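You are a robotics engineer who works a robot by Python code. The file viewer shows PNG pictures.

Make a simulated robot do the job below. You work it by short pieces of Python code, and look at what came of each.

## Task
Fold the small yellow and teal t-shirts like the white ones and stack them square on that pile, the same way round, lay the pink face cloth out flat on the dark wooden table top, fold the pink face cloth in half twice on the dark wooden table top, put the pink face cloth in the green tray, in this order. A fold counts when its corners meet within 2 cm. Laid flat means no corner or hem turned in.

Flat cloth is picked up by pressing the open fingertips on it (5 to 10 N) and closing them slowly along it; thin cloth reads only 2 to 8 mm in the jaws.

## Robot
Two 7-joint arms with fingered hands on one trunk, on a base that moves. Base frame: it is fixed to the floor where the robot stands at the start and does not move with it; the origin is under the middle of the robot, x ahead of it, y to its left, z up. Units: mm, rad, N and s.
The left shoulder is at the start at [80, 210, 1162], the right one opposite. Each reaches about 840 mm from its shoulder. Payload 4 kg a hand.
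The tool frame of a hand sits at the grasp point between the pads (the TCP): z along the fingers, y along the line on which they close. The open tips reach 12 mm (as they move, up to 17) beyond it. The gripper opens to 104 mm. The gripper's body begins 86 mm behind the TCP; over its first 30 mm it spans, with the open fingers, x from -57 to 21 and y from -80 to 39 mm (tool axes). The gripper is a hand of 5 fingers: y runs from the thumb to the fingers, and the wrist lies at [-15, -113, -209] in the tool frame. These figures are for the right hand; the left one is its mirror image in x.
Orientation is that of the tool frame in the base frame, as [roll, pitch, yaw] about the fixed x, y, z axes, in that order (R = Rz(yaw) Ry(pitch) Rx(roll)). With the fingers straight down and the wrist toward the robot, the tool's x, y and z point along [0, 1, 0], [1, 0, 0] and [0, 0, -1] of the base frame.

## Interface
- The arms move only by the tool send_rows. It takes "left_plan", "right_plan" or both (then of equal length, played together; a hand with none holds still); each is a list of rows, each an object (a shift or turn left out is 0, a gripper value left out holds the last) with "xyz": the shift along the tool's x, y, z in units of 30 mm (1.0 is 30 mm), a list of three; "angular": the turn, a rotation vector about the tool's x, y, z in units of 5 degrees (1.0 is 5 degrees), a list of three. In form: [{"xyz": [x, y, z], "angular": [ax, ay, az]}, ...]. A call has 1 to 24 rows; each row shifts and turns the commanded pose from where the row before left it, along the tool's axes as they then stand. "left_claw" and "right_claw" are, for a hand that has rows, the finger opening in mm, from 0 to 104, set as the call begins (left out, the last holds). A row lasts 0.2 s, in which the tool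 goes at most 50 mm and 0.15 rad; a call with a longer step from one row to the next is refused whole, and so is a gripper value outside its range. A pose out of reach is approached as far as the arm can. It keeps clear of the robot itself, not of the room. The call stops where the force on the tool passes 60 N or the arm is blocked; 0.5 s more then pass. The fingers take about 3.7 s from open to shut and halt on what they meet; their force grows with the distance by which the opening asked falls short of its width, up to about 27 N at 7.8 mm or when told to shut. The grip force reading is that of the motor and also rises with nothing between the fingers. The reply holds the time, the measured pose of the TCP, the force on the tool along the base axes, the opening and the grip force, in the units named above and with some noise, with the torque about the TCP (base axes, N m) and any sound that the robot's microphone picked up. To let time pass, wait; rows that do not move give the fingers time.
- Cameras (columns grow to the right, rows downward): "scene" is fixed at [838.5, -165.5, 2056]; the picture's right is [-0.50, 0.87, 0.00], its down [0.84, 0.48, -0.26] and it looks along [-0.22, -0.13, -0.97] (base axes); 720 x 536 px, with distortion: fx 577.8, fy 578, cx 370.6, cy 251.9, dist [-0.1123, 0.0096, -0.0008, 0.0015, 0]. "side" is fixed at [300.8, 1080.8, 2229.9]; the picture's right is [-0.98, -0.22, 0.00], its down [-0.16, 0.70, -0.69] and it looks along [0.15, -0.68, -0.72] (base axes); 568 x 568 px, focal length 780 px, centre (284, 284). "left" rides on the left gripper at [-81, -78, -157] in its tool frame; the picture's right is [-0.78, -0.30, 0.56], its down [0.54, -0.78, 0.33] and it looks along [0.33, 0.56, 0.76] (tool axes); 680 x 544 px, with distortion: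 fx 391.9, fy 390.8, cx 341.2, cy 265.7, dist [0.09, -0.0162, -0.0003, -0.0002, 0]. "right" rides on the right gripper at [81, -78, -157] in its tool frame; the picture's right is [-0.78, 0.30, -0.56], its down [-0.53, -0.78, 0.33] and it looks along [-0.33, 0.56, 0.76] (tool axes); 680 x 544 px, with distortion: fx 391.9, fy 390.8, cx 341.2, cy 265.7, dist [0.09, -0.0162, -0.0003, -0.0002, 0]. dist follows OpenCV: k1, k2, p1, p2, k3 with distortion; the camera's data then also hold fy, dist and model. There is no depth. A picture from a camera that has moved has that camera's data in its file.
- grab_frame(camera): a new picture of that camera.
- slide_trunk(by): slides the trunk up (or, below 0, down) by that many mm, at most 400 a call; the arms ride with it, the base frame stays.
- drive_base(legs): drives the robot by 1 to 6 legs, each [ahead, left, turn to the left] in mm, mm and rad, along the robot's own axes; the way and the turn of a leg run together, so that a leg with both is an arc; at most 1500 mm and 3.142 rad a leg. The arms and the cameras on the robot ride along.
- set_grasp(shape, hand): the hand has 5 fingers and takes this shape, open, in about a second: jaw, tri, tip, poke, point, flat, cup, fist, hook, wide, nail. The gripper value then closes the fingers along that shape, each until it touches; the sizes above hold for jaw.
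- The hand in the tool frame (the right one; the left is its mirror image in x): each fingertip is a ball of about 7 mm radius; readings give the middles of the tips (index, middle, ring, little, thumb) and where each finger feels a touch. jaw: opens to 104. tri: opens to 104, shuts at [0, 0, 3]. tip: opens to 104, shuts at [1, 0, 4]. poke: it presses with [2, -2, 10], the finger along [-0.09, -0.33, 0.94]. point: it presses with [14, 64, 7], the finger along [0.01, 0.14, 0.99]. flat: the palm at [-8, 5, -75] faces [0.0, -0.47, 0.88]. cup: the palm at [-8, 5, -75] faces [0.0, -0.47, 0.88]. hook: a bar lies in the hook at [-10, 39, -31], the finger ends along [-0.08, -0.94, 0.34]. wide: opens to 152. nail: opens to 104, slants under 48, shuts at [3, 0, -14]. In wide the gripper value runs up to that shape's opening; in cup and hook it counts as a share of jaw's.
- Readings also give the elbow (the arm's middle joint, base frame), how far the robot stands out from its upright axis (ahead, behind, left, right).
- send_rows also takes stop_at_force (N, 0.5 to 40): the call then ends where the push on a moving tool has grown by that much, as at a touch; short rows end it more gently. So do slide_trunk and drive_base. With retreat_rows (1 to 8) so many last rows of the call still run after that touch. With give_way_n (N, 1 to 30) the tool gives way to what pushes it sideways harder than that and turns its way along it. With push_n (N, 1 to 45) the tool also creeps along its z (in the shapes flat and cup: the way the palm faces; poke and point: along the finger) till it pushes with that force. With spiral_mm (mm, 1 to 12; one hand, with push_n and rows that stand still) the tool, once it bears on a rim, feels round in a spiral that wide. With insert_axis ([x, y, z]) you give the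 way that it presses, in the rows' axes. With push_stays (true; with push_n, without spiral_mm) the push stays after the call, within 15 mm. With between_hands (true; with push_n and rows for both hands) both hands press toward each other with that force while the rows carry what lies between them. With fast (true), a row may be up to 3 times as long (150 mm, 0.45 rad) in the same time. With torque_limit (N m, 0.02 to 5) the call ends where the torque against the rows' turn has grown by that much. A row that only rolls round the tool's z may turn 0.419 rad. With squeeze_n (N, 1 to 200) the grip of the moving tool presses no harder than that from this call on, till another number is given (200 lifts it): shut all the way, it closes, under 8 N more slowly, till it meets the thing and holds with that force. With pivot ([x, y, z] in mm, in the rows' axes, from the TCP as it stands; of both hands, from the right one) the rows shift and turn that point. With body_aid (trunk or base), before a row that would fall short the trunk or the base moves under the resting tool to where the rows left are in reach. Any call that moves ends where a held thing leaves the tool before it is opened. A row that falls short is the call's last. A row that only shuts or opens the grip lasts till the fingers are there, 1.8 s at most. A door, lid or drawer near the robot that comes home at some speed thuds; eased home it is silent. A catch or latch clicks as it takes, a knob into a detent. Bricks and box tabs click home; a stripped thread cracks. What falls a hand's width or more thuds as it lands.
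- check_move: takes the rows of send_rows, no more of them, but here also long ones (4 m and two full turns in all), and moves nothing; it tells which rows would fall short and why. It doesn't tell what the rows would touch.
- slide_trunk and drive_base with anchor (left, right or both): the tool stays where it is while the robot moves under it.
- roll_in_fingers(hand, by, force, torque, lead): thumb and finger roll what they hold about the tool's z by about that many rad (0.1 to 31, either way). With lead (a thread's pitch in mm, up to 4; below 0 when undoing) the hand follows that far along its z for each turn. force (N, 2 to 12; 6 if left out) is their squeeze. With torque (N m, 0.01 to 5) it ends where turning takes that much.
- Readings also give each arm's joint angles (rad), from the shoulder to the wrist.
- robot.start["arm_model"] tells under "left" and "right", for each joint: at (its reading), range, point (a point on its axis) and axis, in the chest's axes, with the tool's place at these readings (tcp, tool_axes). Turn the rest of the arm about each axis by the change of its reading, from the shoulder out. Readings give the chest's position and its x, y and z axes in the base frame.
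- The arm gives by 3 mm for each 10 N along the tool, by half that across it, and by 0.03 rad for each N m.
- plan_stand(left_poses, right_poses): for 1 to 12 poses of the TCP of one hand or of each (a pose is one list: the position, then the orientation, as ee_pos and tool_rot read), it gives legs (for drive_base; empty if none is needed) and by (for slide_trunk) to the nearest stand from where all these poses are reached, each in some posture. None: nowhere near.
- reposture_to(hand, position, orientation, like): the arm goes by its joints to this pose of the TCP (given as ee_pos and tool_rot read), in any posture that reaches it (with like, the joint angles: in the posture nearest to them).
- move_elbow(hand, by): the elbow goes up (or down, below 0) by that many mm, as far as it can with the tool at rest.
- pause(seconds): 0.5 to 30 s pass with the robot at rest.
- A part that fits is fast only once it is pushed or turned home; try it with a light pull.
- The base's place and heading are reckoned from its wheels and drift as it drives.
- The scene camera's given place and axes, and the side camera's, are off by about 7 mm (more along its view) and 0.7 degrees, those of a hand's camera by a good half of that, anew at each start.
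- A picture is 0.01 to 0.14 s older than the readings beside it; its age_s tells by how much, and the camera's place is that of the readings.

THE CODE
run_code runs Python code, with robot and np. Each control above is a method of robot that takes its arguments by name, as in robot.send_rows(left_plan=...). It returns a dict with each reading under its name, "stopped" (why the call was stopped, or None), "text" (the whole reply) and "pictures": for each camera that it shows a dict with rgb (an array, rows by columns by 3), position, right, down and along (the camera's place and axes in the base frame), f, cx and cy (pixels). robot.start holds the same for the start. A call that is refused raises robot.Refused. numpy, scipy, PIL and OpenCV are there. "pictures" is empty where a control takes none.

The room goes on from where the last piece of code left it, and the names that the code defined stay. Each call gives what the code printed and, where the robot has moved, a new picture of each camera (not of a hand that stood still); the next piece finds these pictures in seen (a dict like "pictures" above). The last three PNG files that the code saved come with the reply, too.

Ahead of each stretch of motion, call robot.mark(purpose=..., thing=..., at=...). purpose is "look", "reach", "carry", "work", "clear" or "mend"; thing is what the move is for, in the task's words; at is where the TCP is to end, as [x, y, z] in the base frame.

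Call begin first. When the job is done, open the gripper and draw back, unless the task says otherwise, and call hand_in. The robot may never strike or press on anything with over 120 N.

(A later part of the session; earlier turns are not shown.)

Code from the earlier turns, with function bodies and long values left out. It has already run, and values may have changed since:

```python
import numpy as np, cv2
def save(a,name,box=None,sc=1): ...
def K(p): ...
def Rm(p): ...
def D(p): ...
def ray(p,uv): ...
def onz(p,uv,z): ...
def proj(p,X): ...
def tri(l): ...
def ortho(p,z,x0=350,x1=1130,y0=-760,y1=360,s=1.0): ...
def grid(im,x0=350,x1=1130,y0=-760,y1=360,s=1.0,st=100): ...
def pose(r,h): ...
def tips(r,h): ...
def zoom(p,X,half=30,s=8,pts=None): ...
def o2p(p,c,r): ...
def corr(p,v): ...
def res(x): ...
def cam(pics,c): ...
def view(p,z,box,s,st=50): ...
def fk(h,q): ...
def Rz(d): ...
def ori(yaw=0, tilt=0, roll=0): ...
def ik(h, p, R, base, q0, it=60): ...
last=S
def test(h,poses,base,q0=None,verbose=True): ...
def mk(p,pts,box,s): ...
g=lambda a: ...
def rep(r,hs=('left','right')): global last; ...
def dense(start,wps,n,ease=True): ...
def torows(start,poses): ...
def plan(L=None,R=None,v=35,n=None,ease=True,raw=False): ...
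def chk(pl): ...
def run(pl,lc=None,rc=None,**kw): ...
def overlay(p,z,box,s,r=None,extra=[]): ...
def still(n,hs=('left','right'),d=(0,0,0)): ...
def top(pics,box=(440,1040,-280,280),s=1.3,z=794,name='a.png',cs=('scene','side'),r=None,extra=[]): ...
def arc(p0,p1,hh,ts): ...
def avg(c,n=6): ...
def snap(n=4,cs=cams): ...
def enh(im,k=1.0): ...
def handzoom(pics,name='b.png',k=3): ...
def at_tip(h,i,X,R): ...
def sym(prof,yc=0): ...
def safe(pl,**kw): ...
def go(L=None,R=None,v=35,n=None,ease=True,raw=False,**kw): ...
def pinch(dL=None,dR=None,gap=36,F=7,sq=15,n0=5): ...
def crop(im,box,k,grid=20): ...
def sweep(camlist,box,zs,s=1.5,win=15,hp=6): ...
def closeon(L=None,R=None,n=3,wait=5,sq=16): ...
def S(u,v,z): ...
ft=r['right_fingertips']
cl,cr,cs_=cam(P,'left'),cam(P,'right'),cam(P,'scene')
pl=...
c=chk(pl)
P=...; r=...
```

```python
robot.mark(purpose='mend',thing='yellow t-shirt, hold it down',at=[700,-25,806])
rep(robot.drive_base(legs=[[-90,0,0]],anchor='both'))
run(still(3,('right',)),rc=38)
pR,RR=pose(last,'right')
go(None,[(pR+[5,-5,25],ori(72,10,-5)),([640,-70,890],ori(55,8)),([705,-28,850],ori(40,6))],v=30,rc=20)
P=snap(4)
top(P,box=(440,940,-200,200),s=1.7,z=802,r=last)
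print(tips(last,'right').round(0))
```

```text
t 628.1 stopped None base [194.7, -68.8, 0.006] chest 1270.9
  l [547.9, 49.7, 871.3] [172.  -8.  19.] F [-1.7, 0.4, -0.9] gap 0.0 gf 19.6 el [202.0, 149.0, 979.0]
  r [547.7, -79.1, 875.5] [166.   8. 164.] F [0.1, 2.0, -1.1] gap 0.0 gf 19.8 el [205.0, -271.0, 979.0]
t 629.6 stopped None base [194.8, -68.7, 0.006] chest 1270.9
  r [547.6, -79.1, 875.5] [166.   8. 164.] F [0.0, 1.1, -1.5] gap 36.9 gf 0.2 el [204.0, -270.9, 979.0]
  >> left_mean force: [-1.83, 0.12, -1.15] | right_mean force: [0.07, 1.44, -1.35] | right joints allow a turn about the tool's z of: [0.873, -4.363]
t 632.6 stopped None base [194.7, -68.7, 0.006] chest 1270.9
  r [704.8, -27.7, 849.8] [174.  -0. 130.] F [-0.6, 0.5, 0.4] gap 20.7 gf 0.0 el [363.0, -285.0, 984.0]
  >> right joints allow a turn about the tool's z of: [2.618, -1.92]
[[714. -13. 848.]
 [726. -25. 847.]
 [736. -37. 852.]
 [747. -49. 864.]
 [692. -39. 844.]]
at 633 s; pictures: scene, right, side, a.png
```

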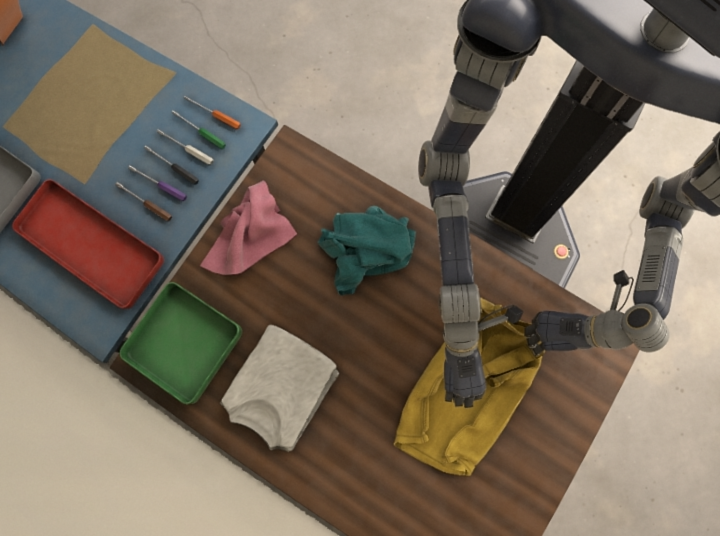

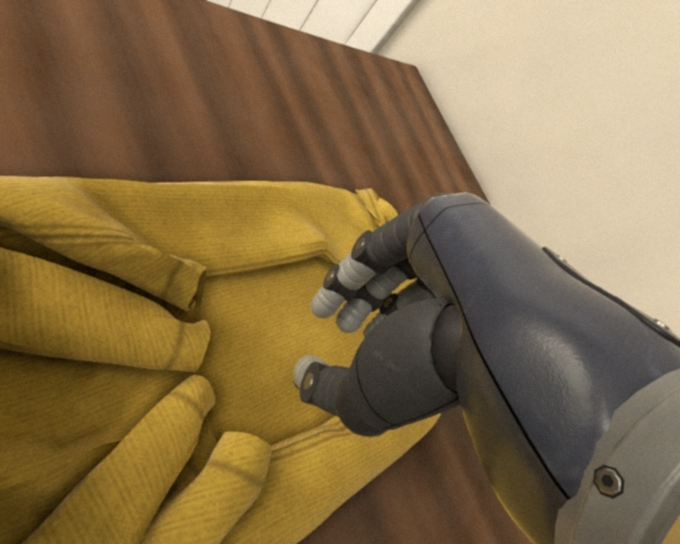

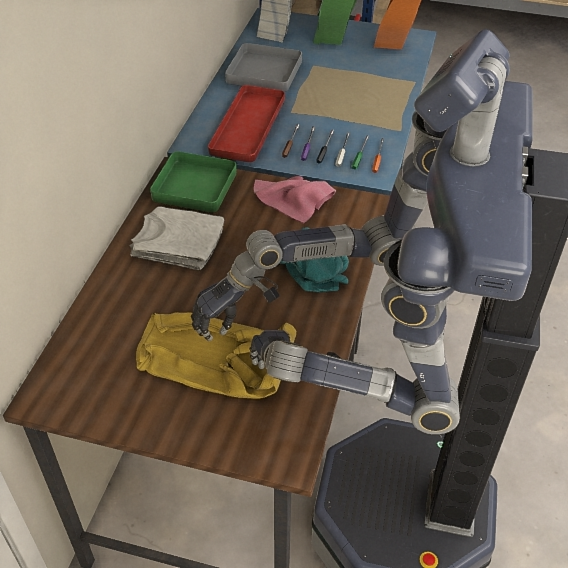

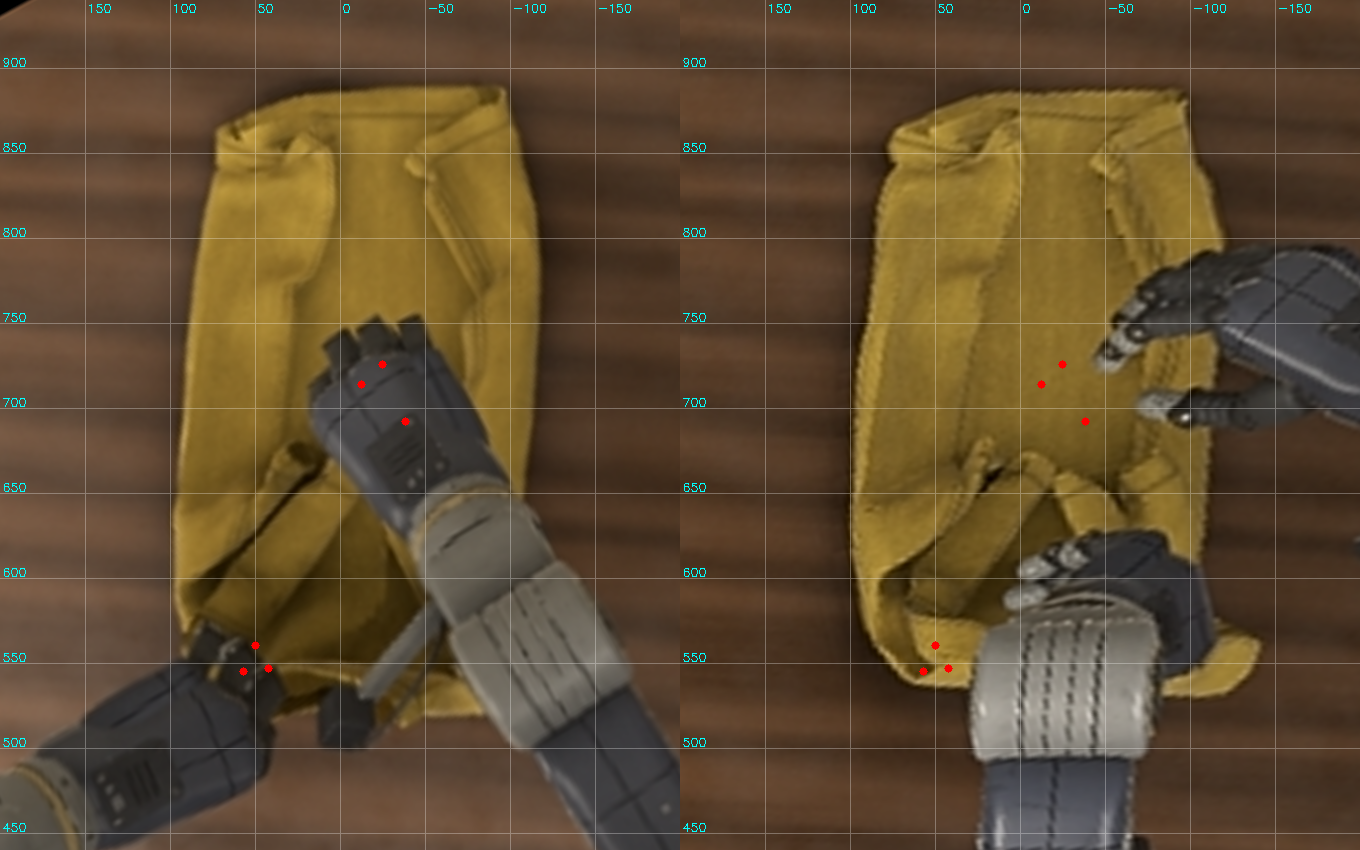

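```python
go(None,[([705,-27,809],ori(40,2))],v=18)
run(still(4,('right',)),push_n=5)
robot.mark(purpose='mend',thing='yellow t-shirt, straighten the collar end',at=[482,45,822])
pl=plan([([520,48,868],ori(-70,8,14)),([496,46,845],ori(-68,8,20)),([482,45,824],ori(-66,8,22))],None,v=14)
c=chk(pl)
if 'every row' in c['text']:
    run(pl)
    P=snap(4)
    top(P,box=(420,920,-200,200),s=1.7,z=802,r=last)
    print(last['right_contact_force'],last['left_fingertips'])
```

```text
t 633.7 stopped None base [194.8, -68.7, 0.006] chest 1270.9
  r [704.9, -27.3, 809.3] [178.  -0. 130.] F [1.5, 0.4, 0.4] gap 20.7 gf 0.0 el [371.0, -282.0, 986.0]
  >> right joints allow a turn about the tool's z of: [2.269, -1.571]
t 634.9 stopped None base [194.7, -68.7, 0.006] chest 1271.0
  r [705.5, -27.2, 803.4] [178.  -0. 130.] F [-0.7, -1.0, 4.0] gap 21.0 gf 0.0 el [371.0, -282.0, 987.0]
  >> left_mean force: [0.65, -0.5, -1.24] | right_mean force: [0.41, -0.47, 1.28] | right joints allow a turn about the tool's z of: [2.094, -1.571]
check 9 rows: every row is in reach
left fingertips at the last pose, as now bent (base frame): [[483.0, 38.0, 819.0], [495.0, 46.0, 823.0], [505.0, 58.0, 834.0], [514.0, 61.0, 851.0], [480.0, 52.0, 819.0]]
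t 637.2 stopped None base [194.8, -68.7, 0.006] chest 1270.9
  l [482.1, 45.3, 824.2] [172. -22.  27.] F [0.5, -0.4, 0.9] gap 0.0 gf 19.6 el [69.0, 177.0, 1052.0]
  >> left joints allow a turn about the tool's z of: [1.92, -1.222]
[0.4, -0.1, 4.2] [[-4.2, 6.1, 4.2], [11.0, 2.7, 5.2], [27.8, -0.6, 1.0], [43.2, 1.7, -11.3], [-1.0, -8.2, 4.2]]
at 637 s; pictures: scene, right, left, side, a.png
```

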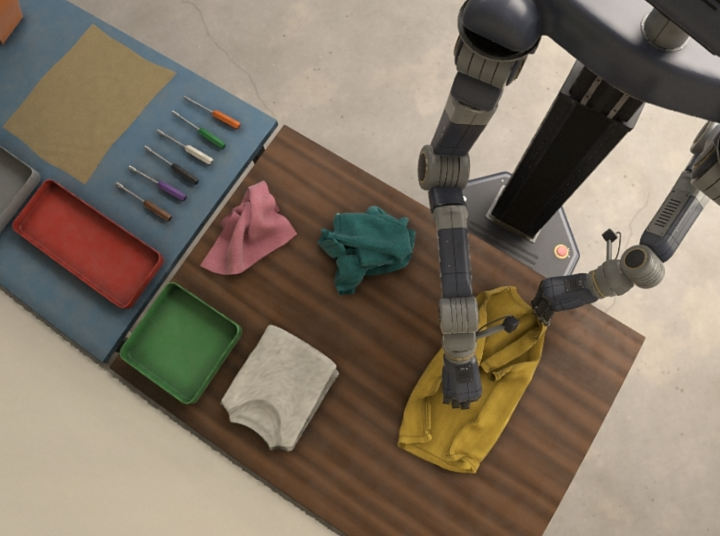

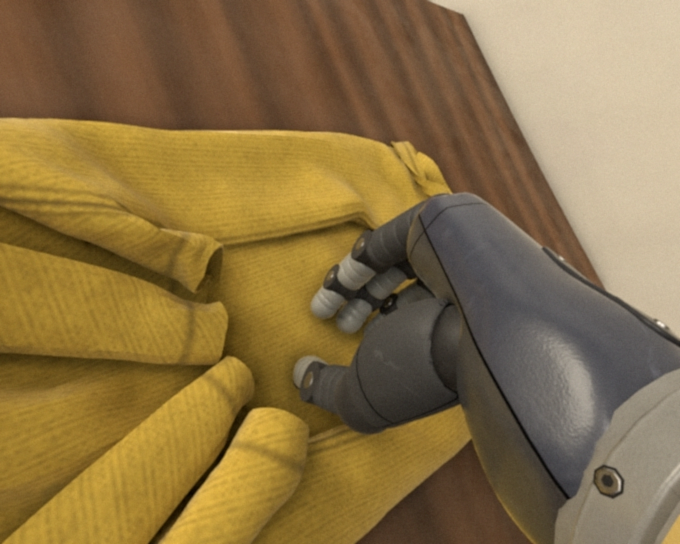

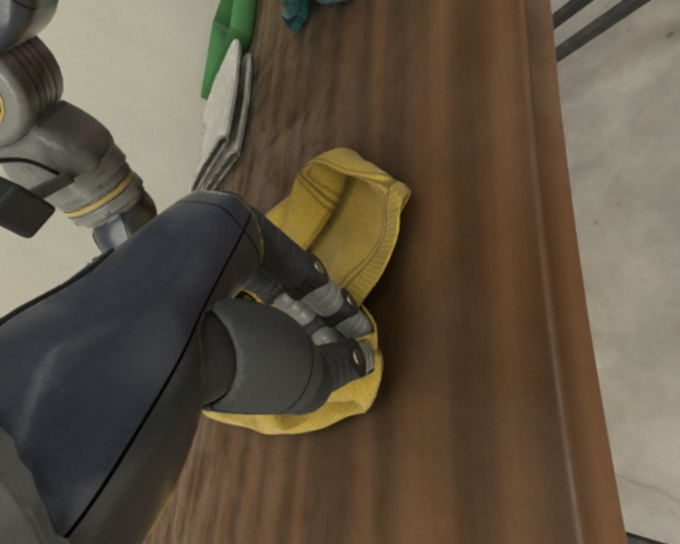

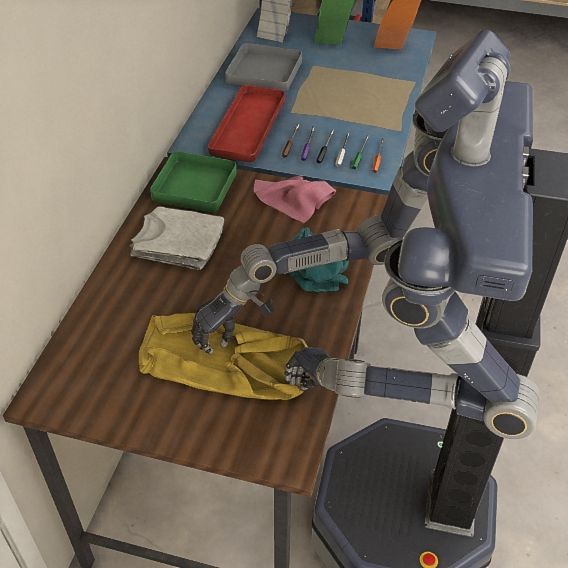

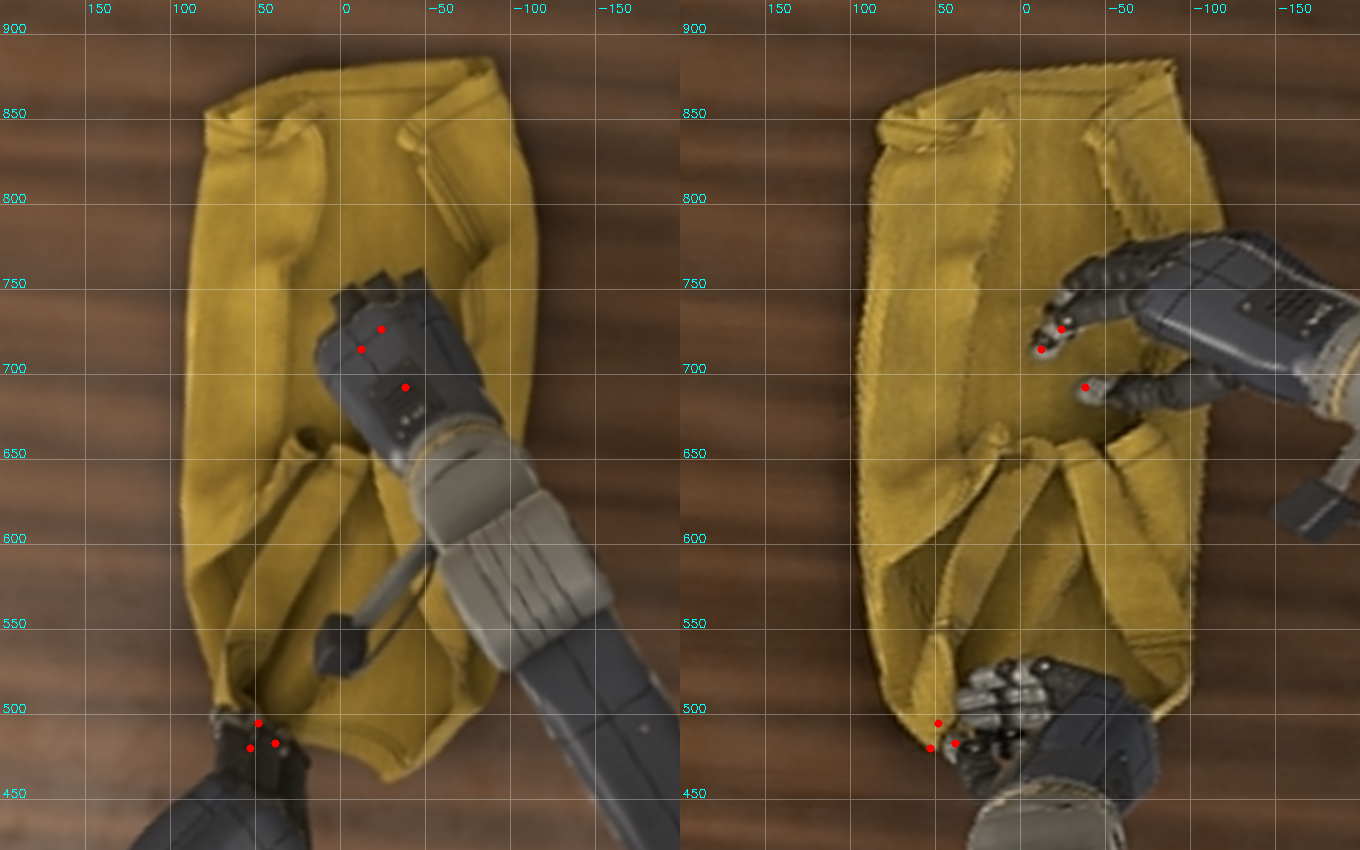

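```python
go([([470,50,816],ori(-66,8,22))],None,v=6)
robot.mark(purpose='clear',thing='yellow t-shirt collar',at=[590,130,885])
pl=plan([([462,51,818],ori(-66,8,20))],None,n=3,ease=False); pl={k:[{'xyz':[0,0,0]}]*2+v for k,v in pl.items()}
run(pl,lc=38)
go([([464,56,855],ori(-66,8,12)),([520,100,890],ori(-60,8,4)),([600,135,885],ori(-55,8))],[([705,-28,845],ori(40,3)),([680,-90,885],ori(48,6)),([620,-150,885],ori(55,8))],v=32)
P=snap(5)
top(P,box=(420,920,-200,200),s=1.7,z=804,r=last)
top(P,box=(460,720,-140,120),s=2.9,z=810,r=last,cs=('left','right'),name='b.png')
```

```text
t 638.6 stopped None base [194.8, -68.7, 0.006] chest 1270.9
  l [470.1, 49.7, 815.2] [171. -21.  27.] F [2.4, -0.4, 0.3] gap 0.0 gf 20.0 el [61.0, 183.0, 1061.0]
  >> left joints allow a turn about the tool's z of: [2.094, -1.571]
t 640.9 stopped None base [194.8, -68.7, 0.006] chest 1270.9
  l [461.8, 51.1, 818.9] [171. -20.  27.] F [0.7, -1.2, -1.4] gap 37.8 gf 0.0 el [57.0, 185.0, 1065.0]
  >> left joints allow a turn about the tool's z of: [1.92, -1.396]
t 641.8 stopped stopped in row 3 (right hand): the held thing left the tool; the commanded pose is now the measured one base [194.7, -68.7, 0.006] chest 1270.9
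  l [464.9, 56.0, 853.6] [172. -12.  26.] F [-0.4, 0.1, -1.0] gap 37.8 gf 0.1 el [78.0, 180.0, 1045.0]
  r [704.2, -29.8, 842.9] [177.   0. 130.] F [0.4, 0.1, -1.2] gap 21.0 gf 0.1 el [370.0, -284.0, 986.0]
  >> left joints allow a turn about the tool's z of: [1.222, -0.873] | right joints allow a turn about the tool's z of: [2.443, -1.745] | stopped in row 3 (right hand): the held thing left the tool; the commanded pose is now the measured one
Traceback (most recent call last):
  File "code205", line 5, in <module>
    go([([464,56,855],ori(-66,8,12)),([520,100,890],ori(-60,8,4)),([600,135,885],ori(-55,8))],[([705,-28,845],ori(40,3)),([680,-90,885],ori(48,6)),([620,-150,885],ori(55,8))],v=32)
    ~~^^^^^^^^^^^^^^^^^^^^^^^^^^^^^^^^^^^^^^^^^^^^^^^^^^^^^^^^^^^^^^^^^^^^^^^^^^^^^^^^^^^^^^^^^^^^^^^^^^^^^^^^^^^^^^^^^^^^^^^^^^^^^^^^^^^^^^^^^^^^^^^^^^^^^^^^^^^^^^^^^^^^^^^^^^^^^^
  File "code78", line 9, in go
    def go(L=None,R=None,v=35,n=None,ease=True,raw=False,**kw): return safe(plan(L,R,v,n,ease,raw),**kw)
                                                                       ~~~~^^^^^^^^^^^^^^^^^^^^^^^^^^^^^
  File "code78", line 7, in safe
    if r['stopped'] or 'out of reach' in r['text']: raise RuntimeError('stopped/out of reach')
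                                                    ^^^^^^^^^^^^^^^^^^^^^^^^^^^^^^^^^^^^^^^^^^
RuntimeError: stopped/out of reach
at 642 s; pictures: scene, right, left, side
```

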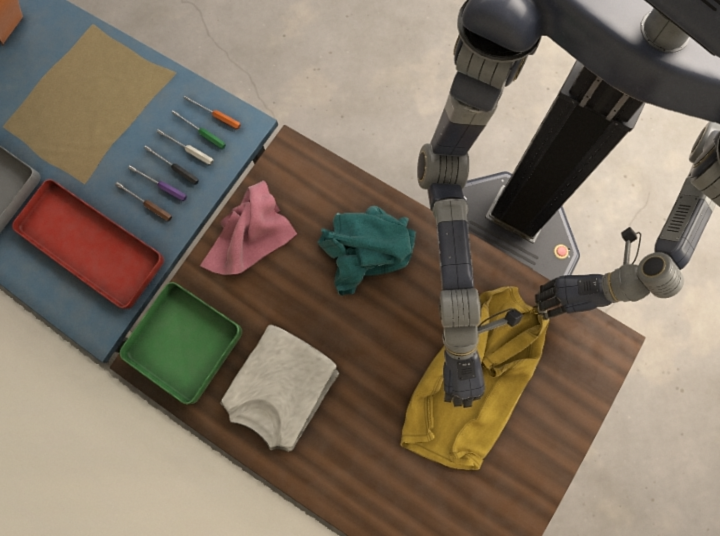

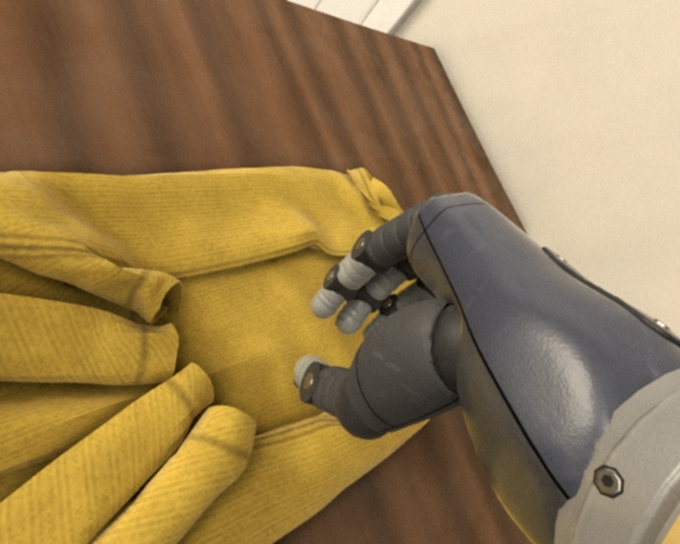

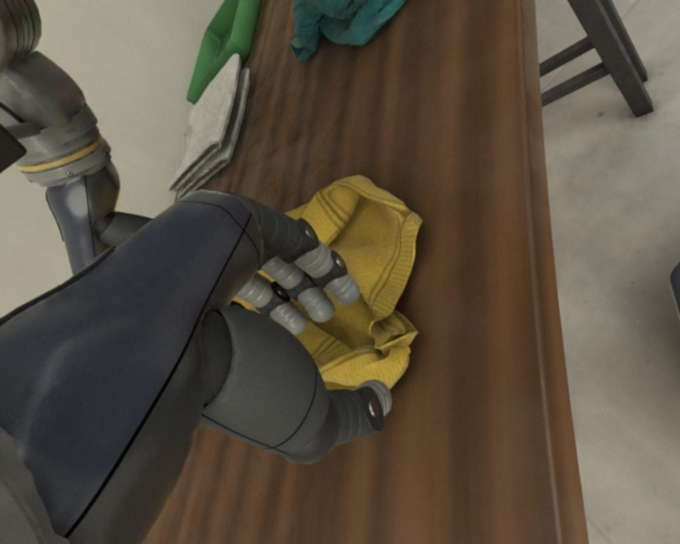

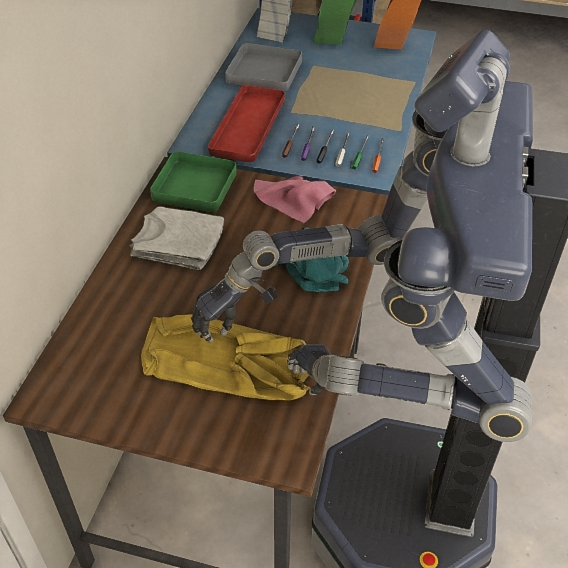

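```python
robot.mark(purpose='reach',thing='yellow t-shirt sleeve tips',at=[620,130,885])
go([([520,100,890],ori(-62,8,4)),([620,130,885],ori(-60,8))],[([685,-80,880],ori(50,5)),([650,-135,885],ori(62,8))],v=32)
P=snap(5)
top(P,box=(420,920,-200,200),s=1.7,z=804,r=last)
top(P,box=(460,720,-140,120),s=2.9,z=810,r=last,cs=('left','right'),name='b.png')
```

```text
t 643.7 stopped None base [194.7, -68.7, 0.006] chest 1270.9
  l [619.7, 129.8, 885.4] [172.   0.  30.] F [-1.2, -0.2, 0.4] gap 37.8 gf 0.0 el [316.0, 118.0, 974.0]
  r [649.4, -135.0, 885.4] [172.   0. 152.] F [-0.1, 2.1, -0.6] gap 21.9 gf 0.0 el [313.0, -300.0, 974.0]
  >> left joints allow a turn about the tool's z of: [0.524, -4.887] | right joints allow a turn about the tool's z of: [2.443, -2.793]
at 644 s; pictures: scene, right, left, side, a.png, b.png
```

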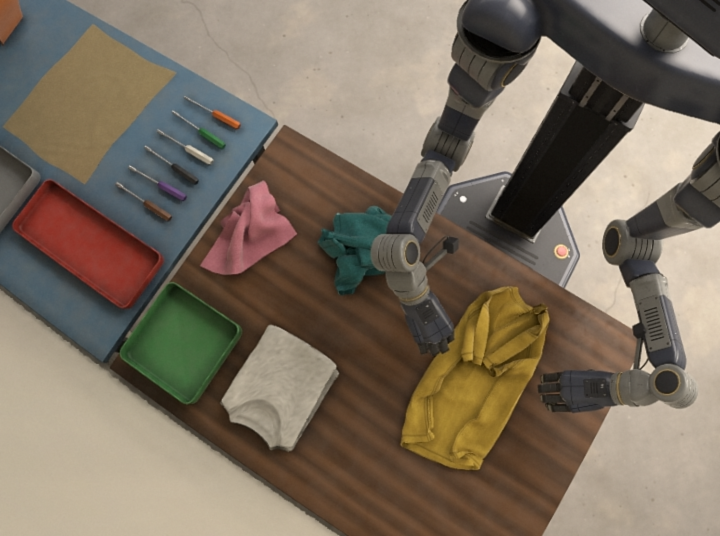

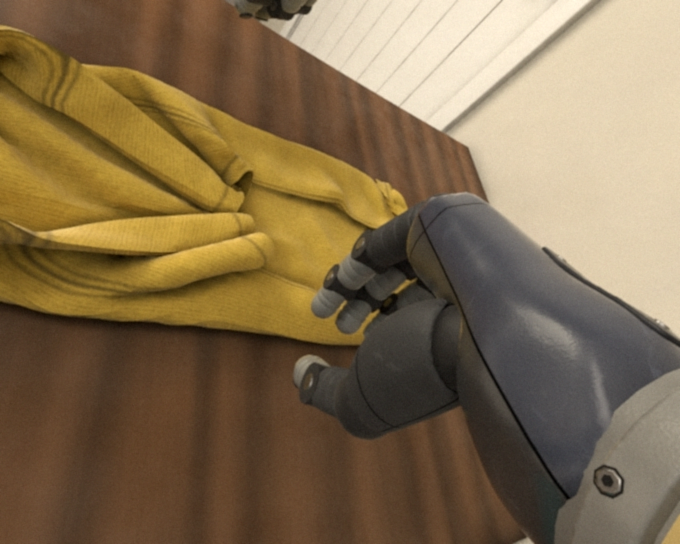

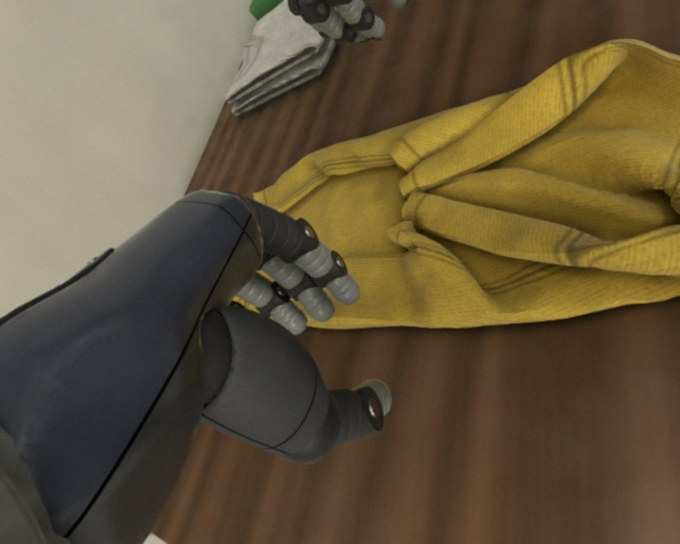

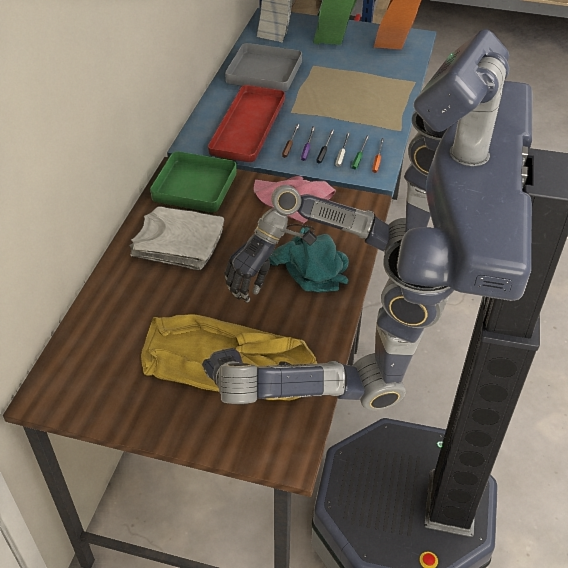

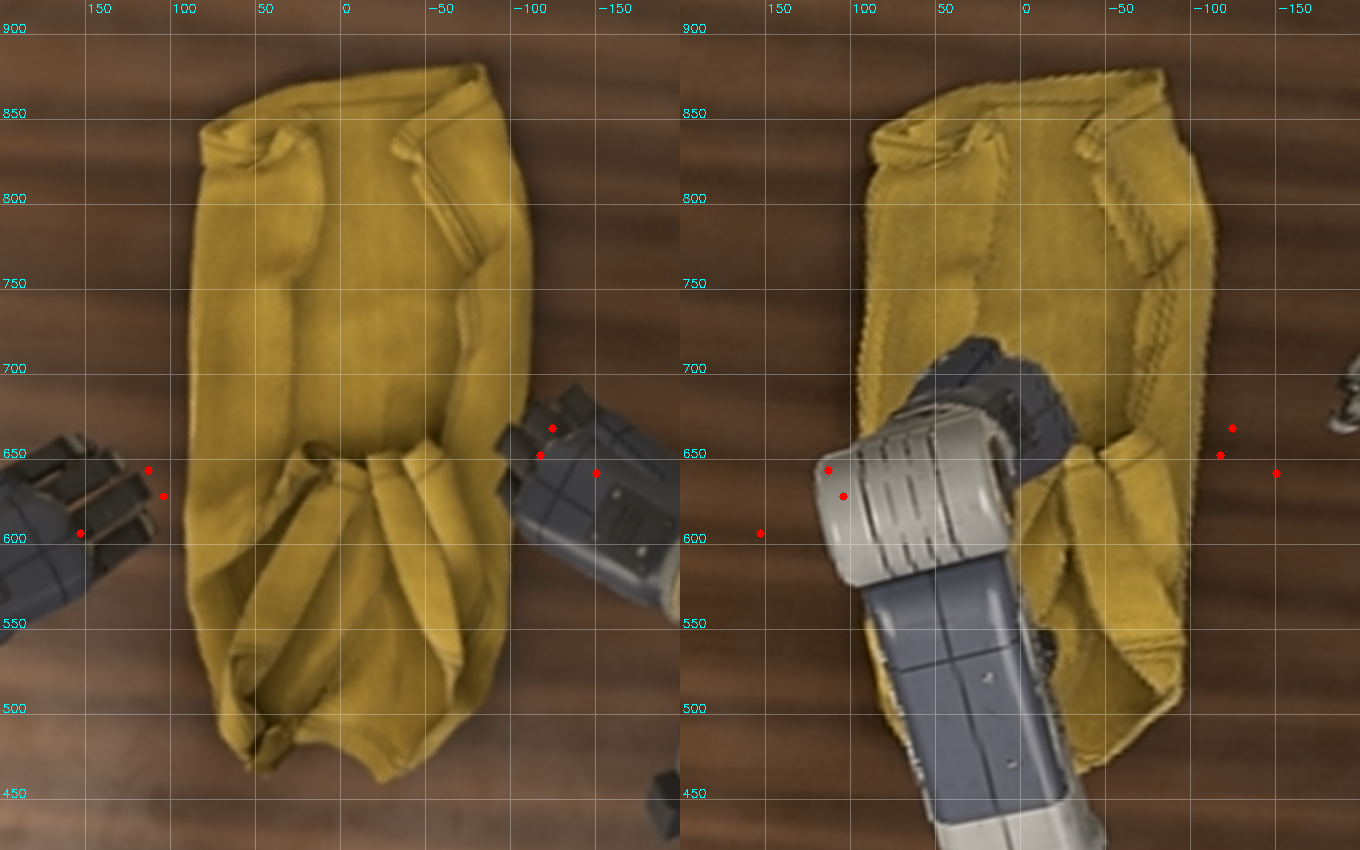

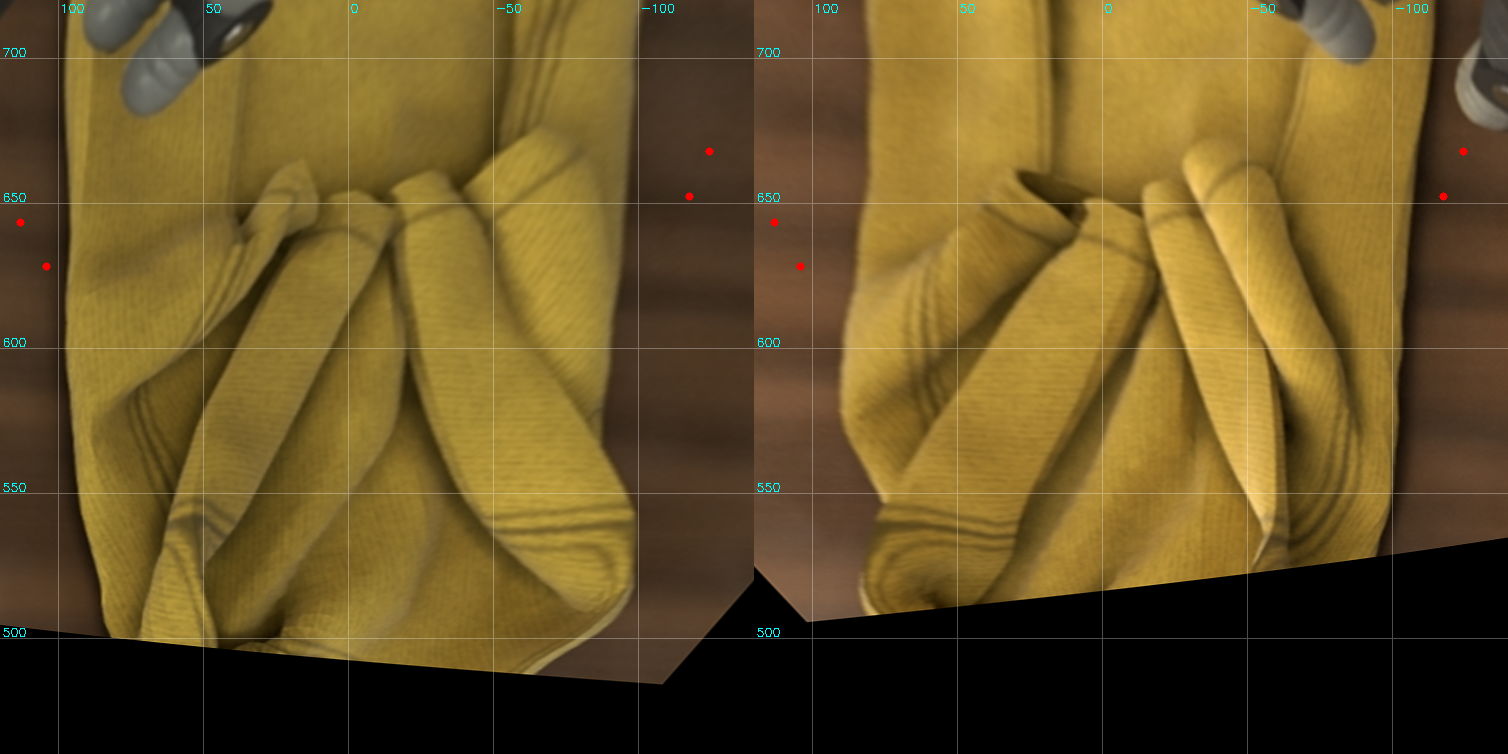

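```python
cl,cr,cs_=cam(P,'left'),cam(P,'right'),cam(P,'scene')
save(np.hstack([crop(P['left']['rgb'],(375,110,515,270),5.4,10),crop(P['right']['rgb'],(150,140,290,300),5.4,10)]),'a.png')
zs=np.arange(794,840,2.)
box=(580,680,-90,60)
H,Sc=sweep([cl,cr,cs_],box,zs,s=2,win=7,hp=4)
print('y   ',[60-i*5 for i in range(30)])
for i in range(0,H.shape[0],20): print(680-i//2,' '.join('%3d'%(H[i,j]-800) if Sc[i,j]>.35 else '  .' for j in range(0,H.shape[1],10)))
save(overlay(cs_,815,(560,700,-110,80),6,None,[]),'b.png')
```

```text
y    [60, 55, 50, 45, 40, 35, 30, 25, 20, 15, 10, 5, 0, -5, -10, -15, -20, -25, -30, -35, -40, -45, -50, -55, -60, -65, -70, -75, -80, -85]
680   0  -4  -6  38   0  -2  -4  -4  -4   0   6   2  -4  22  -2  34   2  30  20  18  28  -2   2   2   2  26  30  14  16  14
670   2  38  14   4   4  26  -4  -4  18  34  -2  30  12   2  30  32  30   .  32  20   6   .   2   .   .   4   2   2   .  34
660  26  28   .  36   4  24   8   .  38   2   .   6  -2  32  10  12  14  16   .  24   8   8   8  -4  -4  -4  -6  24   .  16
650  38  36  36  24  10   .   8   4  36  38  12  10  12  12  12  12  12  16  16  16  -2  26  14   .   .  24  34  32  20  34
640   8  12  12  12  10  10  30  -4  -6   8  10   .  14  14  12   .  -6  14  18  28  28  -4  18  30  30  34  30  30  -4  36
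630  24  26  12  24   .  12  10   8  26   8  10  12  14  10  10   8   8  10  10  18  16  16  16  16  12  24  28  28  28  -6
620   .   2  38  38  10  10  10  10  10  10  12  12   8   2   2   .   .  10  12  20   .  16  16  16  16  28  26  26  24  24
610  22   6  12  -2  12  10  10  10  12  -6   4   0   2   2   2   6   8   8   8   8   4  14  14  16  16  16  18  22  22  22
600  28  24  12  12  12  12  12  12  24   4   6   2   2   2   4   8   6   6  34   6  16  16  14  14  16  16  16  18  18  18
590  38  38  12  12  12  12  14  12  14   6   2   2   2   .   8  36  38   4  38   6   6  -6   6  26  32  16   2  16  16  16
at 644 s; pictures: a.png, b.png
```

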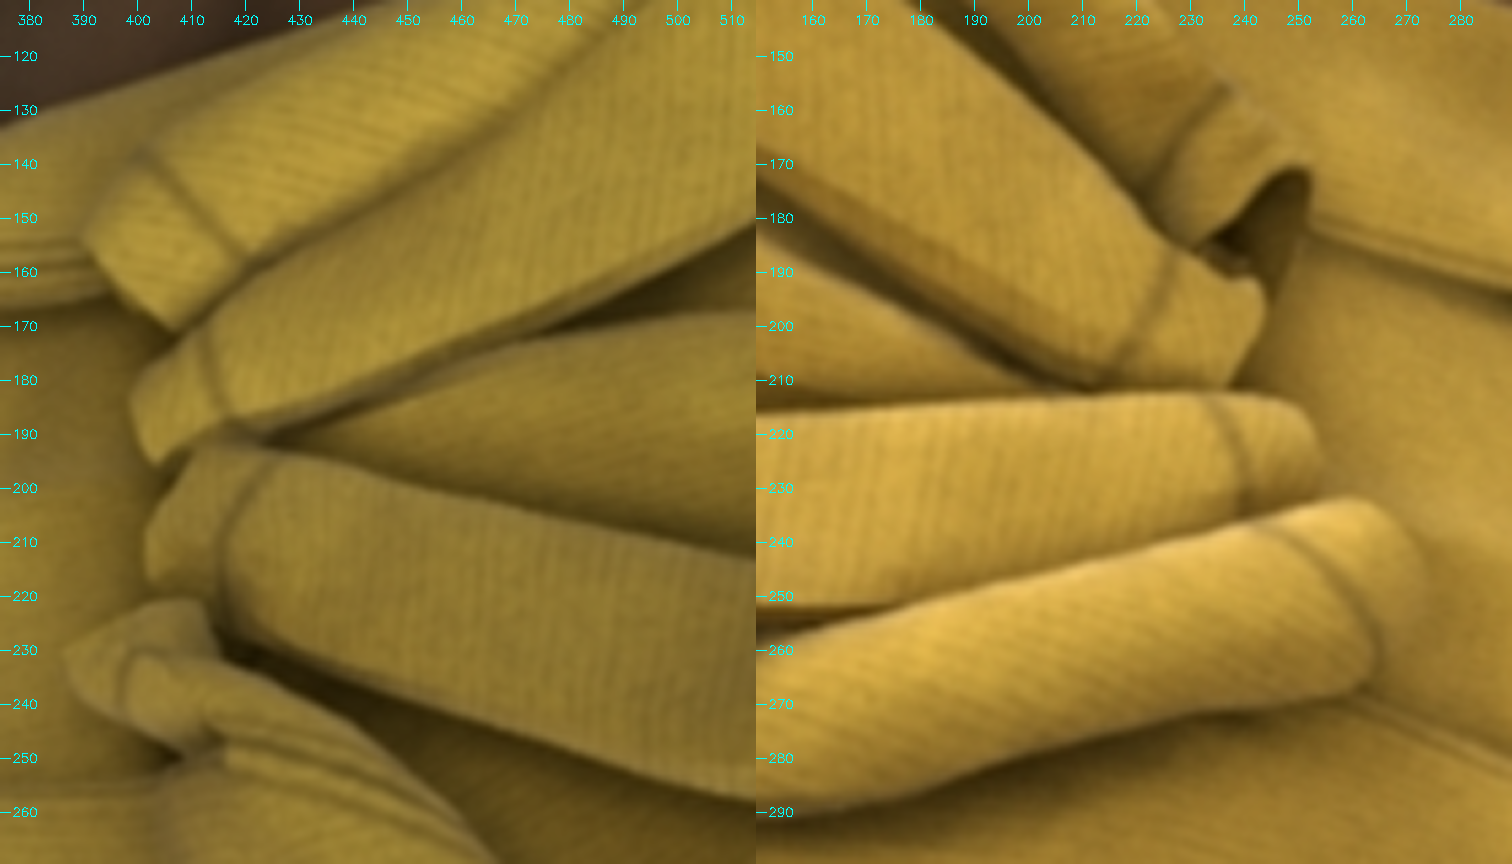

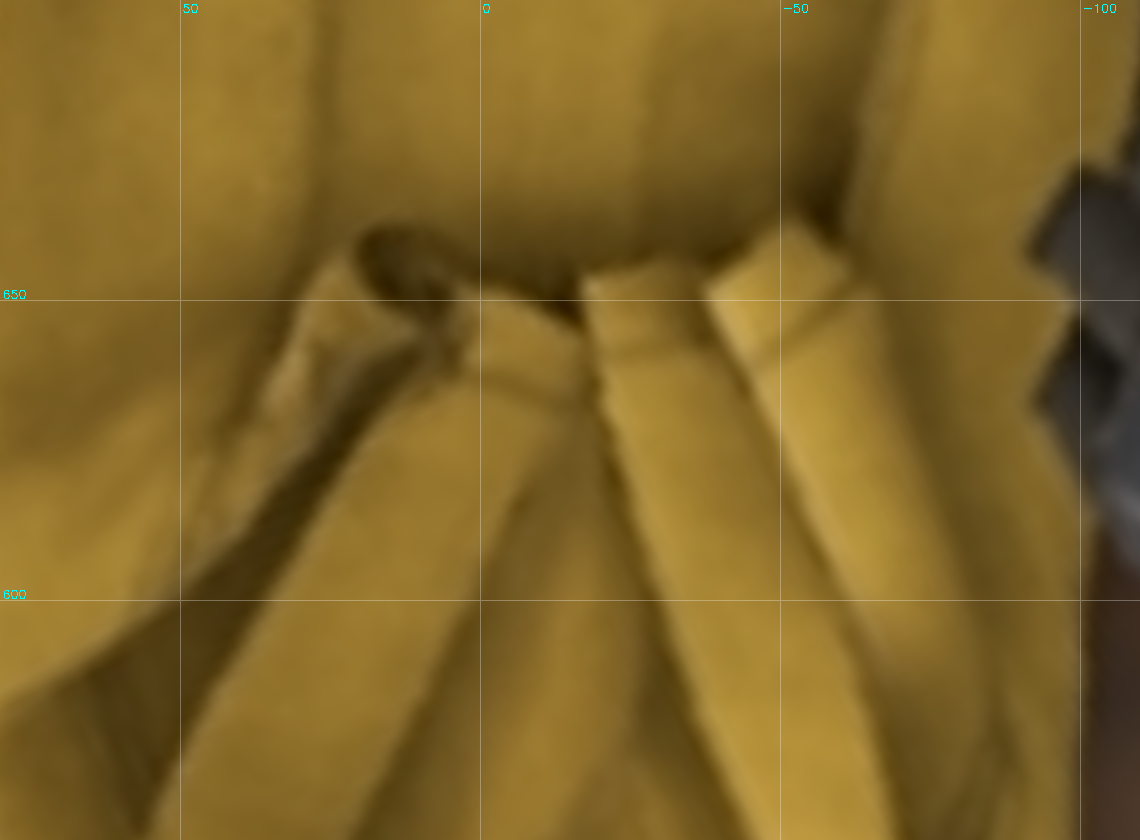

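```python
robot.mark(purpose='mend',thing='yellow t-shirt, right sleeve',at=[644,-57,824])
go(None,[([645,-75,862],ori(88,2)),([644,-57,845],ori(98,0)),([644,-57,824],ori(98,0))],n=8,rc=28)
r=closeon(R=(0,0,0),n=2,wait=4,sq=18)
if r['right_fingertips'][4][1]<-4.5:
    go(None,[([640,-70,865],ori(92,0)),([630,-120,880],ori(82,0)),([625,-165,860],ori(72,0))],v=22)
P=snap(4)
print(last['right_fingertips'])
top(P,box=(420,920,-270,130),s=1.7,z=804,r=last)
```

```text
t 645.7 stopped None base [194.7, -68.7, 0.006] chest 1270.9
  r [644.6, -57.5, 823.9] [-180.    0. -172.] F [-1.4, 0.6, 2.4] gap 27.0 gf 0.0 el [405.0, -299.0, 1001.0]
  >> right joints allow a turn about the tool's z of: [4.014, -1.92]
t 648.5 stopped None base [194.7, -68.7, 0.006] chest 1270.9
  r [644.4, -57.2, 823.3] [-180.    0. -172.] F [-0.7, -0.3, 1.1] gap 0.0 gf 17.8 el [405.0, -299.0, 1001.0]
  >> left_mean force: [-0.56, -0.1, -0.31] | right_mean force: [-0.8, -0.02, 1.43] | right joints allow a turn about the tool's z of: [4.014, -1.92]
right tips y [4.7, 3.7, -1.0, 1.4, -7.8]
t 651.1 stopped None base [194.7, -68.7, 0.006] chest 1270.9
  r [625.1, -165.1, 859.7] [-180.    0.  162.] F [0.0, 1.2, 1.3] gap 0.0 gf 17.8 el [318.0, -305.0, 975.0]
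  >> right joints allow a turn about the tool's z of: [2.443, -2.618]
[[7.1, 4.7, 4.9], [-11.4, 3.7, 4.4], [-27.5, -1.0, -0.5], [-41.6, 1.4, -12.3], [-0.3, -7.8, 4.8]]
at 651 s; pictures: scene, right, side, a.png
```

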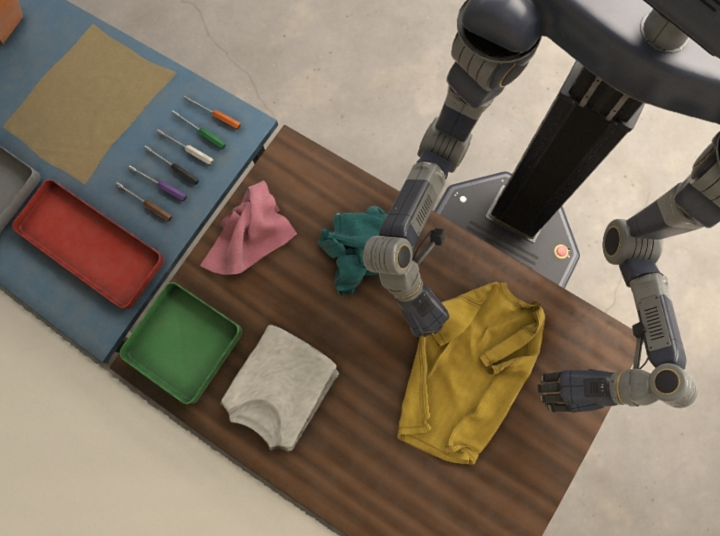

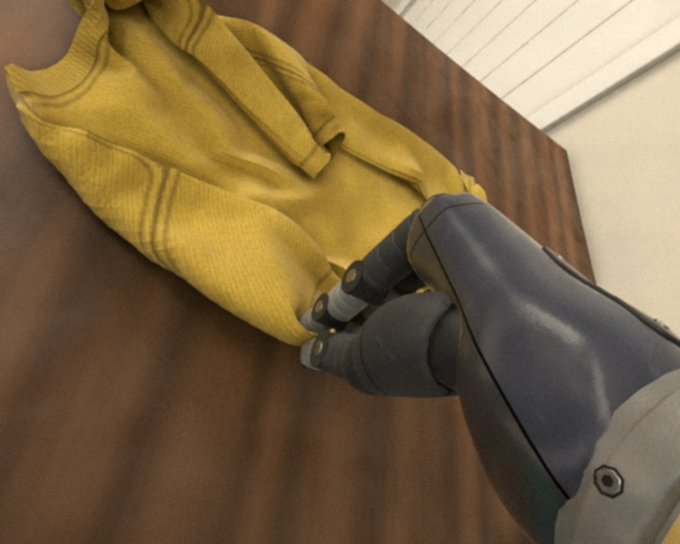

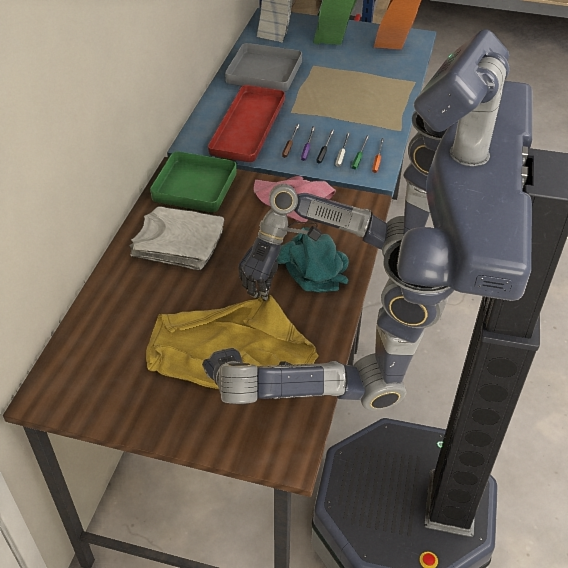

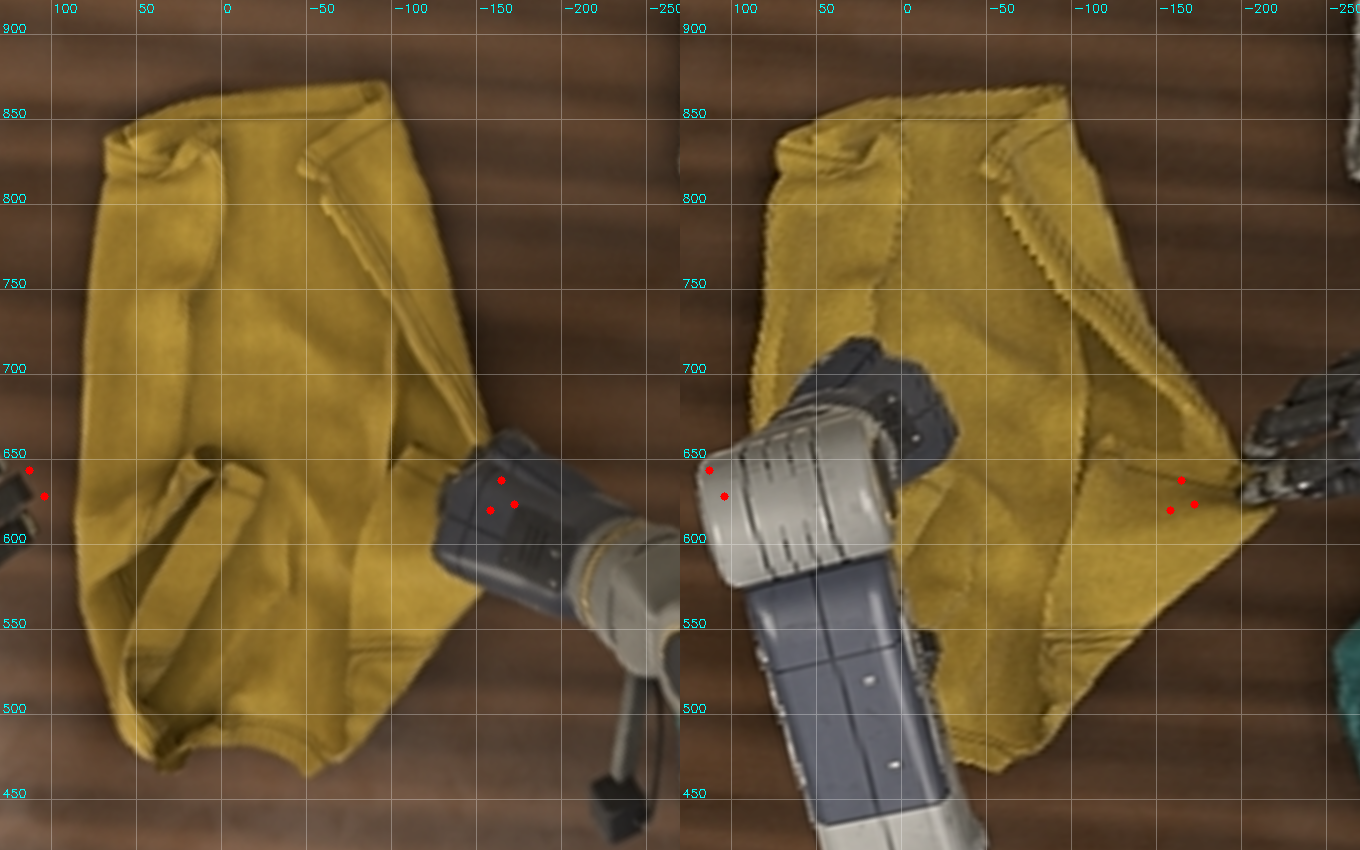

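```python
cl,cr,cs_=cam(P,'left'),cam(P,'right'),cam(P,'scene')
save(np.hstack([crop(P['left']['rgb'],(340,70,520,290),4,20),crop(P['right']['rgb'],(230,90,410,310),4,20)]),'a.png')
zs=np.arange(794,850,2.)
box=(580,680,-130,60)
H,Sc=sweep([cl,cr,cs_],box,zs,s=2,win=7,hp=4)
print('y  ',' '.join('%4d'%(60-i*5) for i in range(38)))
for i in range(0,H.shape[0],20): print(680-i//2,' '.join('%4d'%(H[i,j]-800) if Sc[i,j]>.35 else '   .' for j in range(0,H.shape[1],10)))
save(np.hstack([overlay(c,812,(560,700,-130,60),2.7,None,[]) for c in (cl,cr,cs_)]),'b.png')
```

```text
y     60   55   50   45   40   35   30   25   20   15   10    5    0   -5  -10  -15  -20  -25  -30  -35  -40  -45  -50  -55  -60  -65  -70  -75  -80  -85  -90  -95 -100 -105 -110 -115 -120 -125
680    2    2   24    0   -2   48   -2   -6   -4   -6   26   22   28   38   38   -4   24   48   20   26    .   -2    2    4    4   -2    2   -2   -4    8    .    6    .   10   48   -2    8   12
670   22   22   40    4    6    4   -2   -6   -6   42   14   -6    6    8   42   42   42   30   32   40   16   48   46    .    .    0    0   -2   -2    0   28    .    .   40   40   -4   42   18
660   20    .    .    2    8    4   20   10    8   24    .    2    2    8   10   10   -6   -6   36   32    .    2    .    .    0   -2   -2    2    0   26   12   12   12   12   32   18   36   34
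650   34   36   24   14   12   34   48   48    8   32   18   16   10   10   48   12   12   -4   -2   -2   -2   -4   -2   -2   -4   -4    .    2    2   26   12   12    .   36   42    .   20   20
640   10   10   12    .   34   12   10    .   44   -6   14    .    .   -6   14   12   12   10   16    4    2    2    2    2    2    2    6   20    8    .   28   18   -6   -6    .   16   22    .
630   26   26   28   48   46   40   18    8   -2    6    6    6    8   12   14   38    2    2    2    .    2    4    6    6    6    0   36   20    .    4    0   46   46   48   16    .   -4    .
620   34   46   40   30   34   -6   10    8    8    8    8   10   12   42    2    0    0    0    0    .    2    4    6    8    8   10   16   24   -4    0    0   24   -2    .    .    .    .   -4
610   24   22   46   28   -4   -2   10   10   10   10   40   30    6    2    2    0   -2   -4   28   26   48    2   32    4   10   40   10   22   22   24   24   28   28   10   42   40   40   40
600   18   20   -6    .   12   10    0   48   12    .    0    4   30    2    0    2   -4   -4   32    6    6   30   30   48   12   40   20   20    .   22   26   24   30   38   42   42   42    6
590   48   40   36   36   12    .   46   12   14   10    0    6    2    0    0   24   46   -4    0    4   44    2    2    0   -6   16   16   18   -4   -2   10   26   36   32   30   48   48    .
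at 651 s; pictures: a.png, b.png
```

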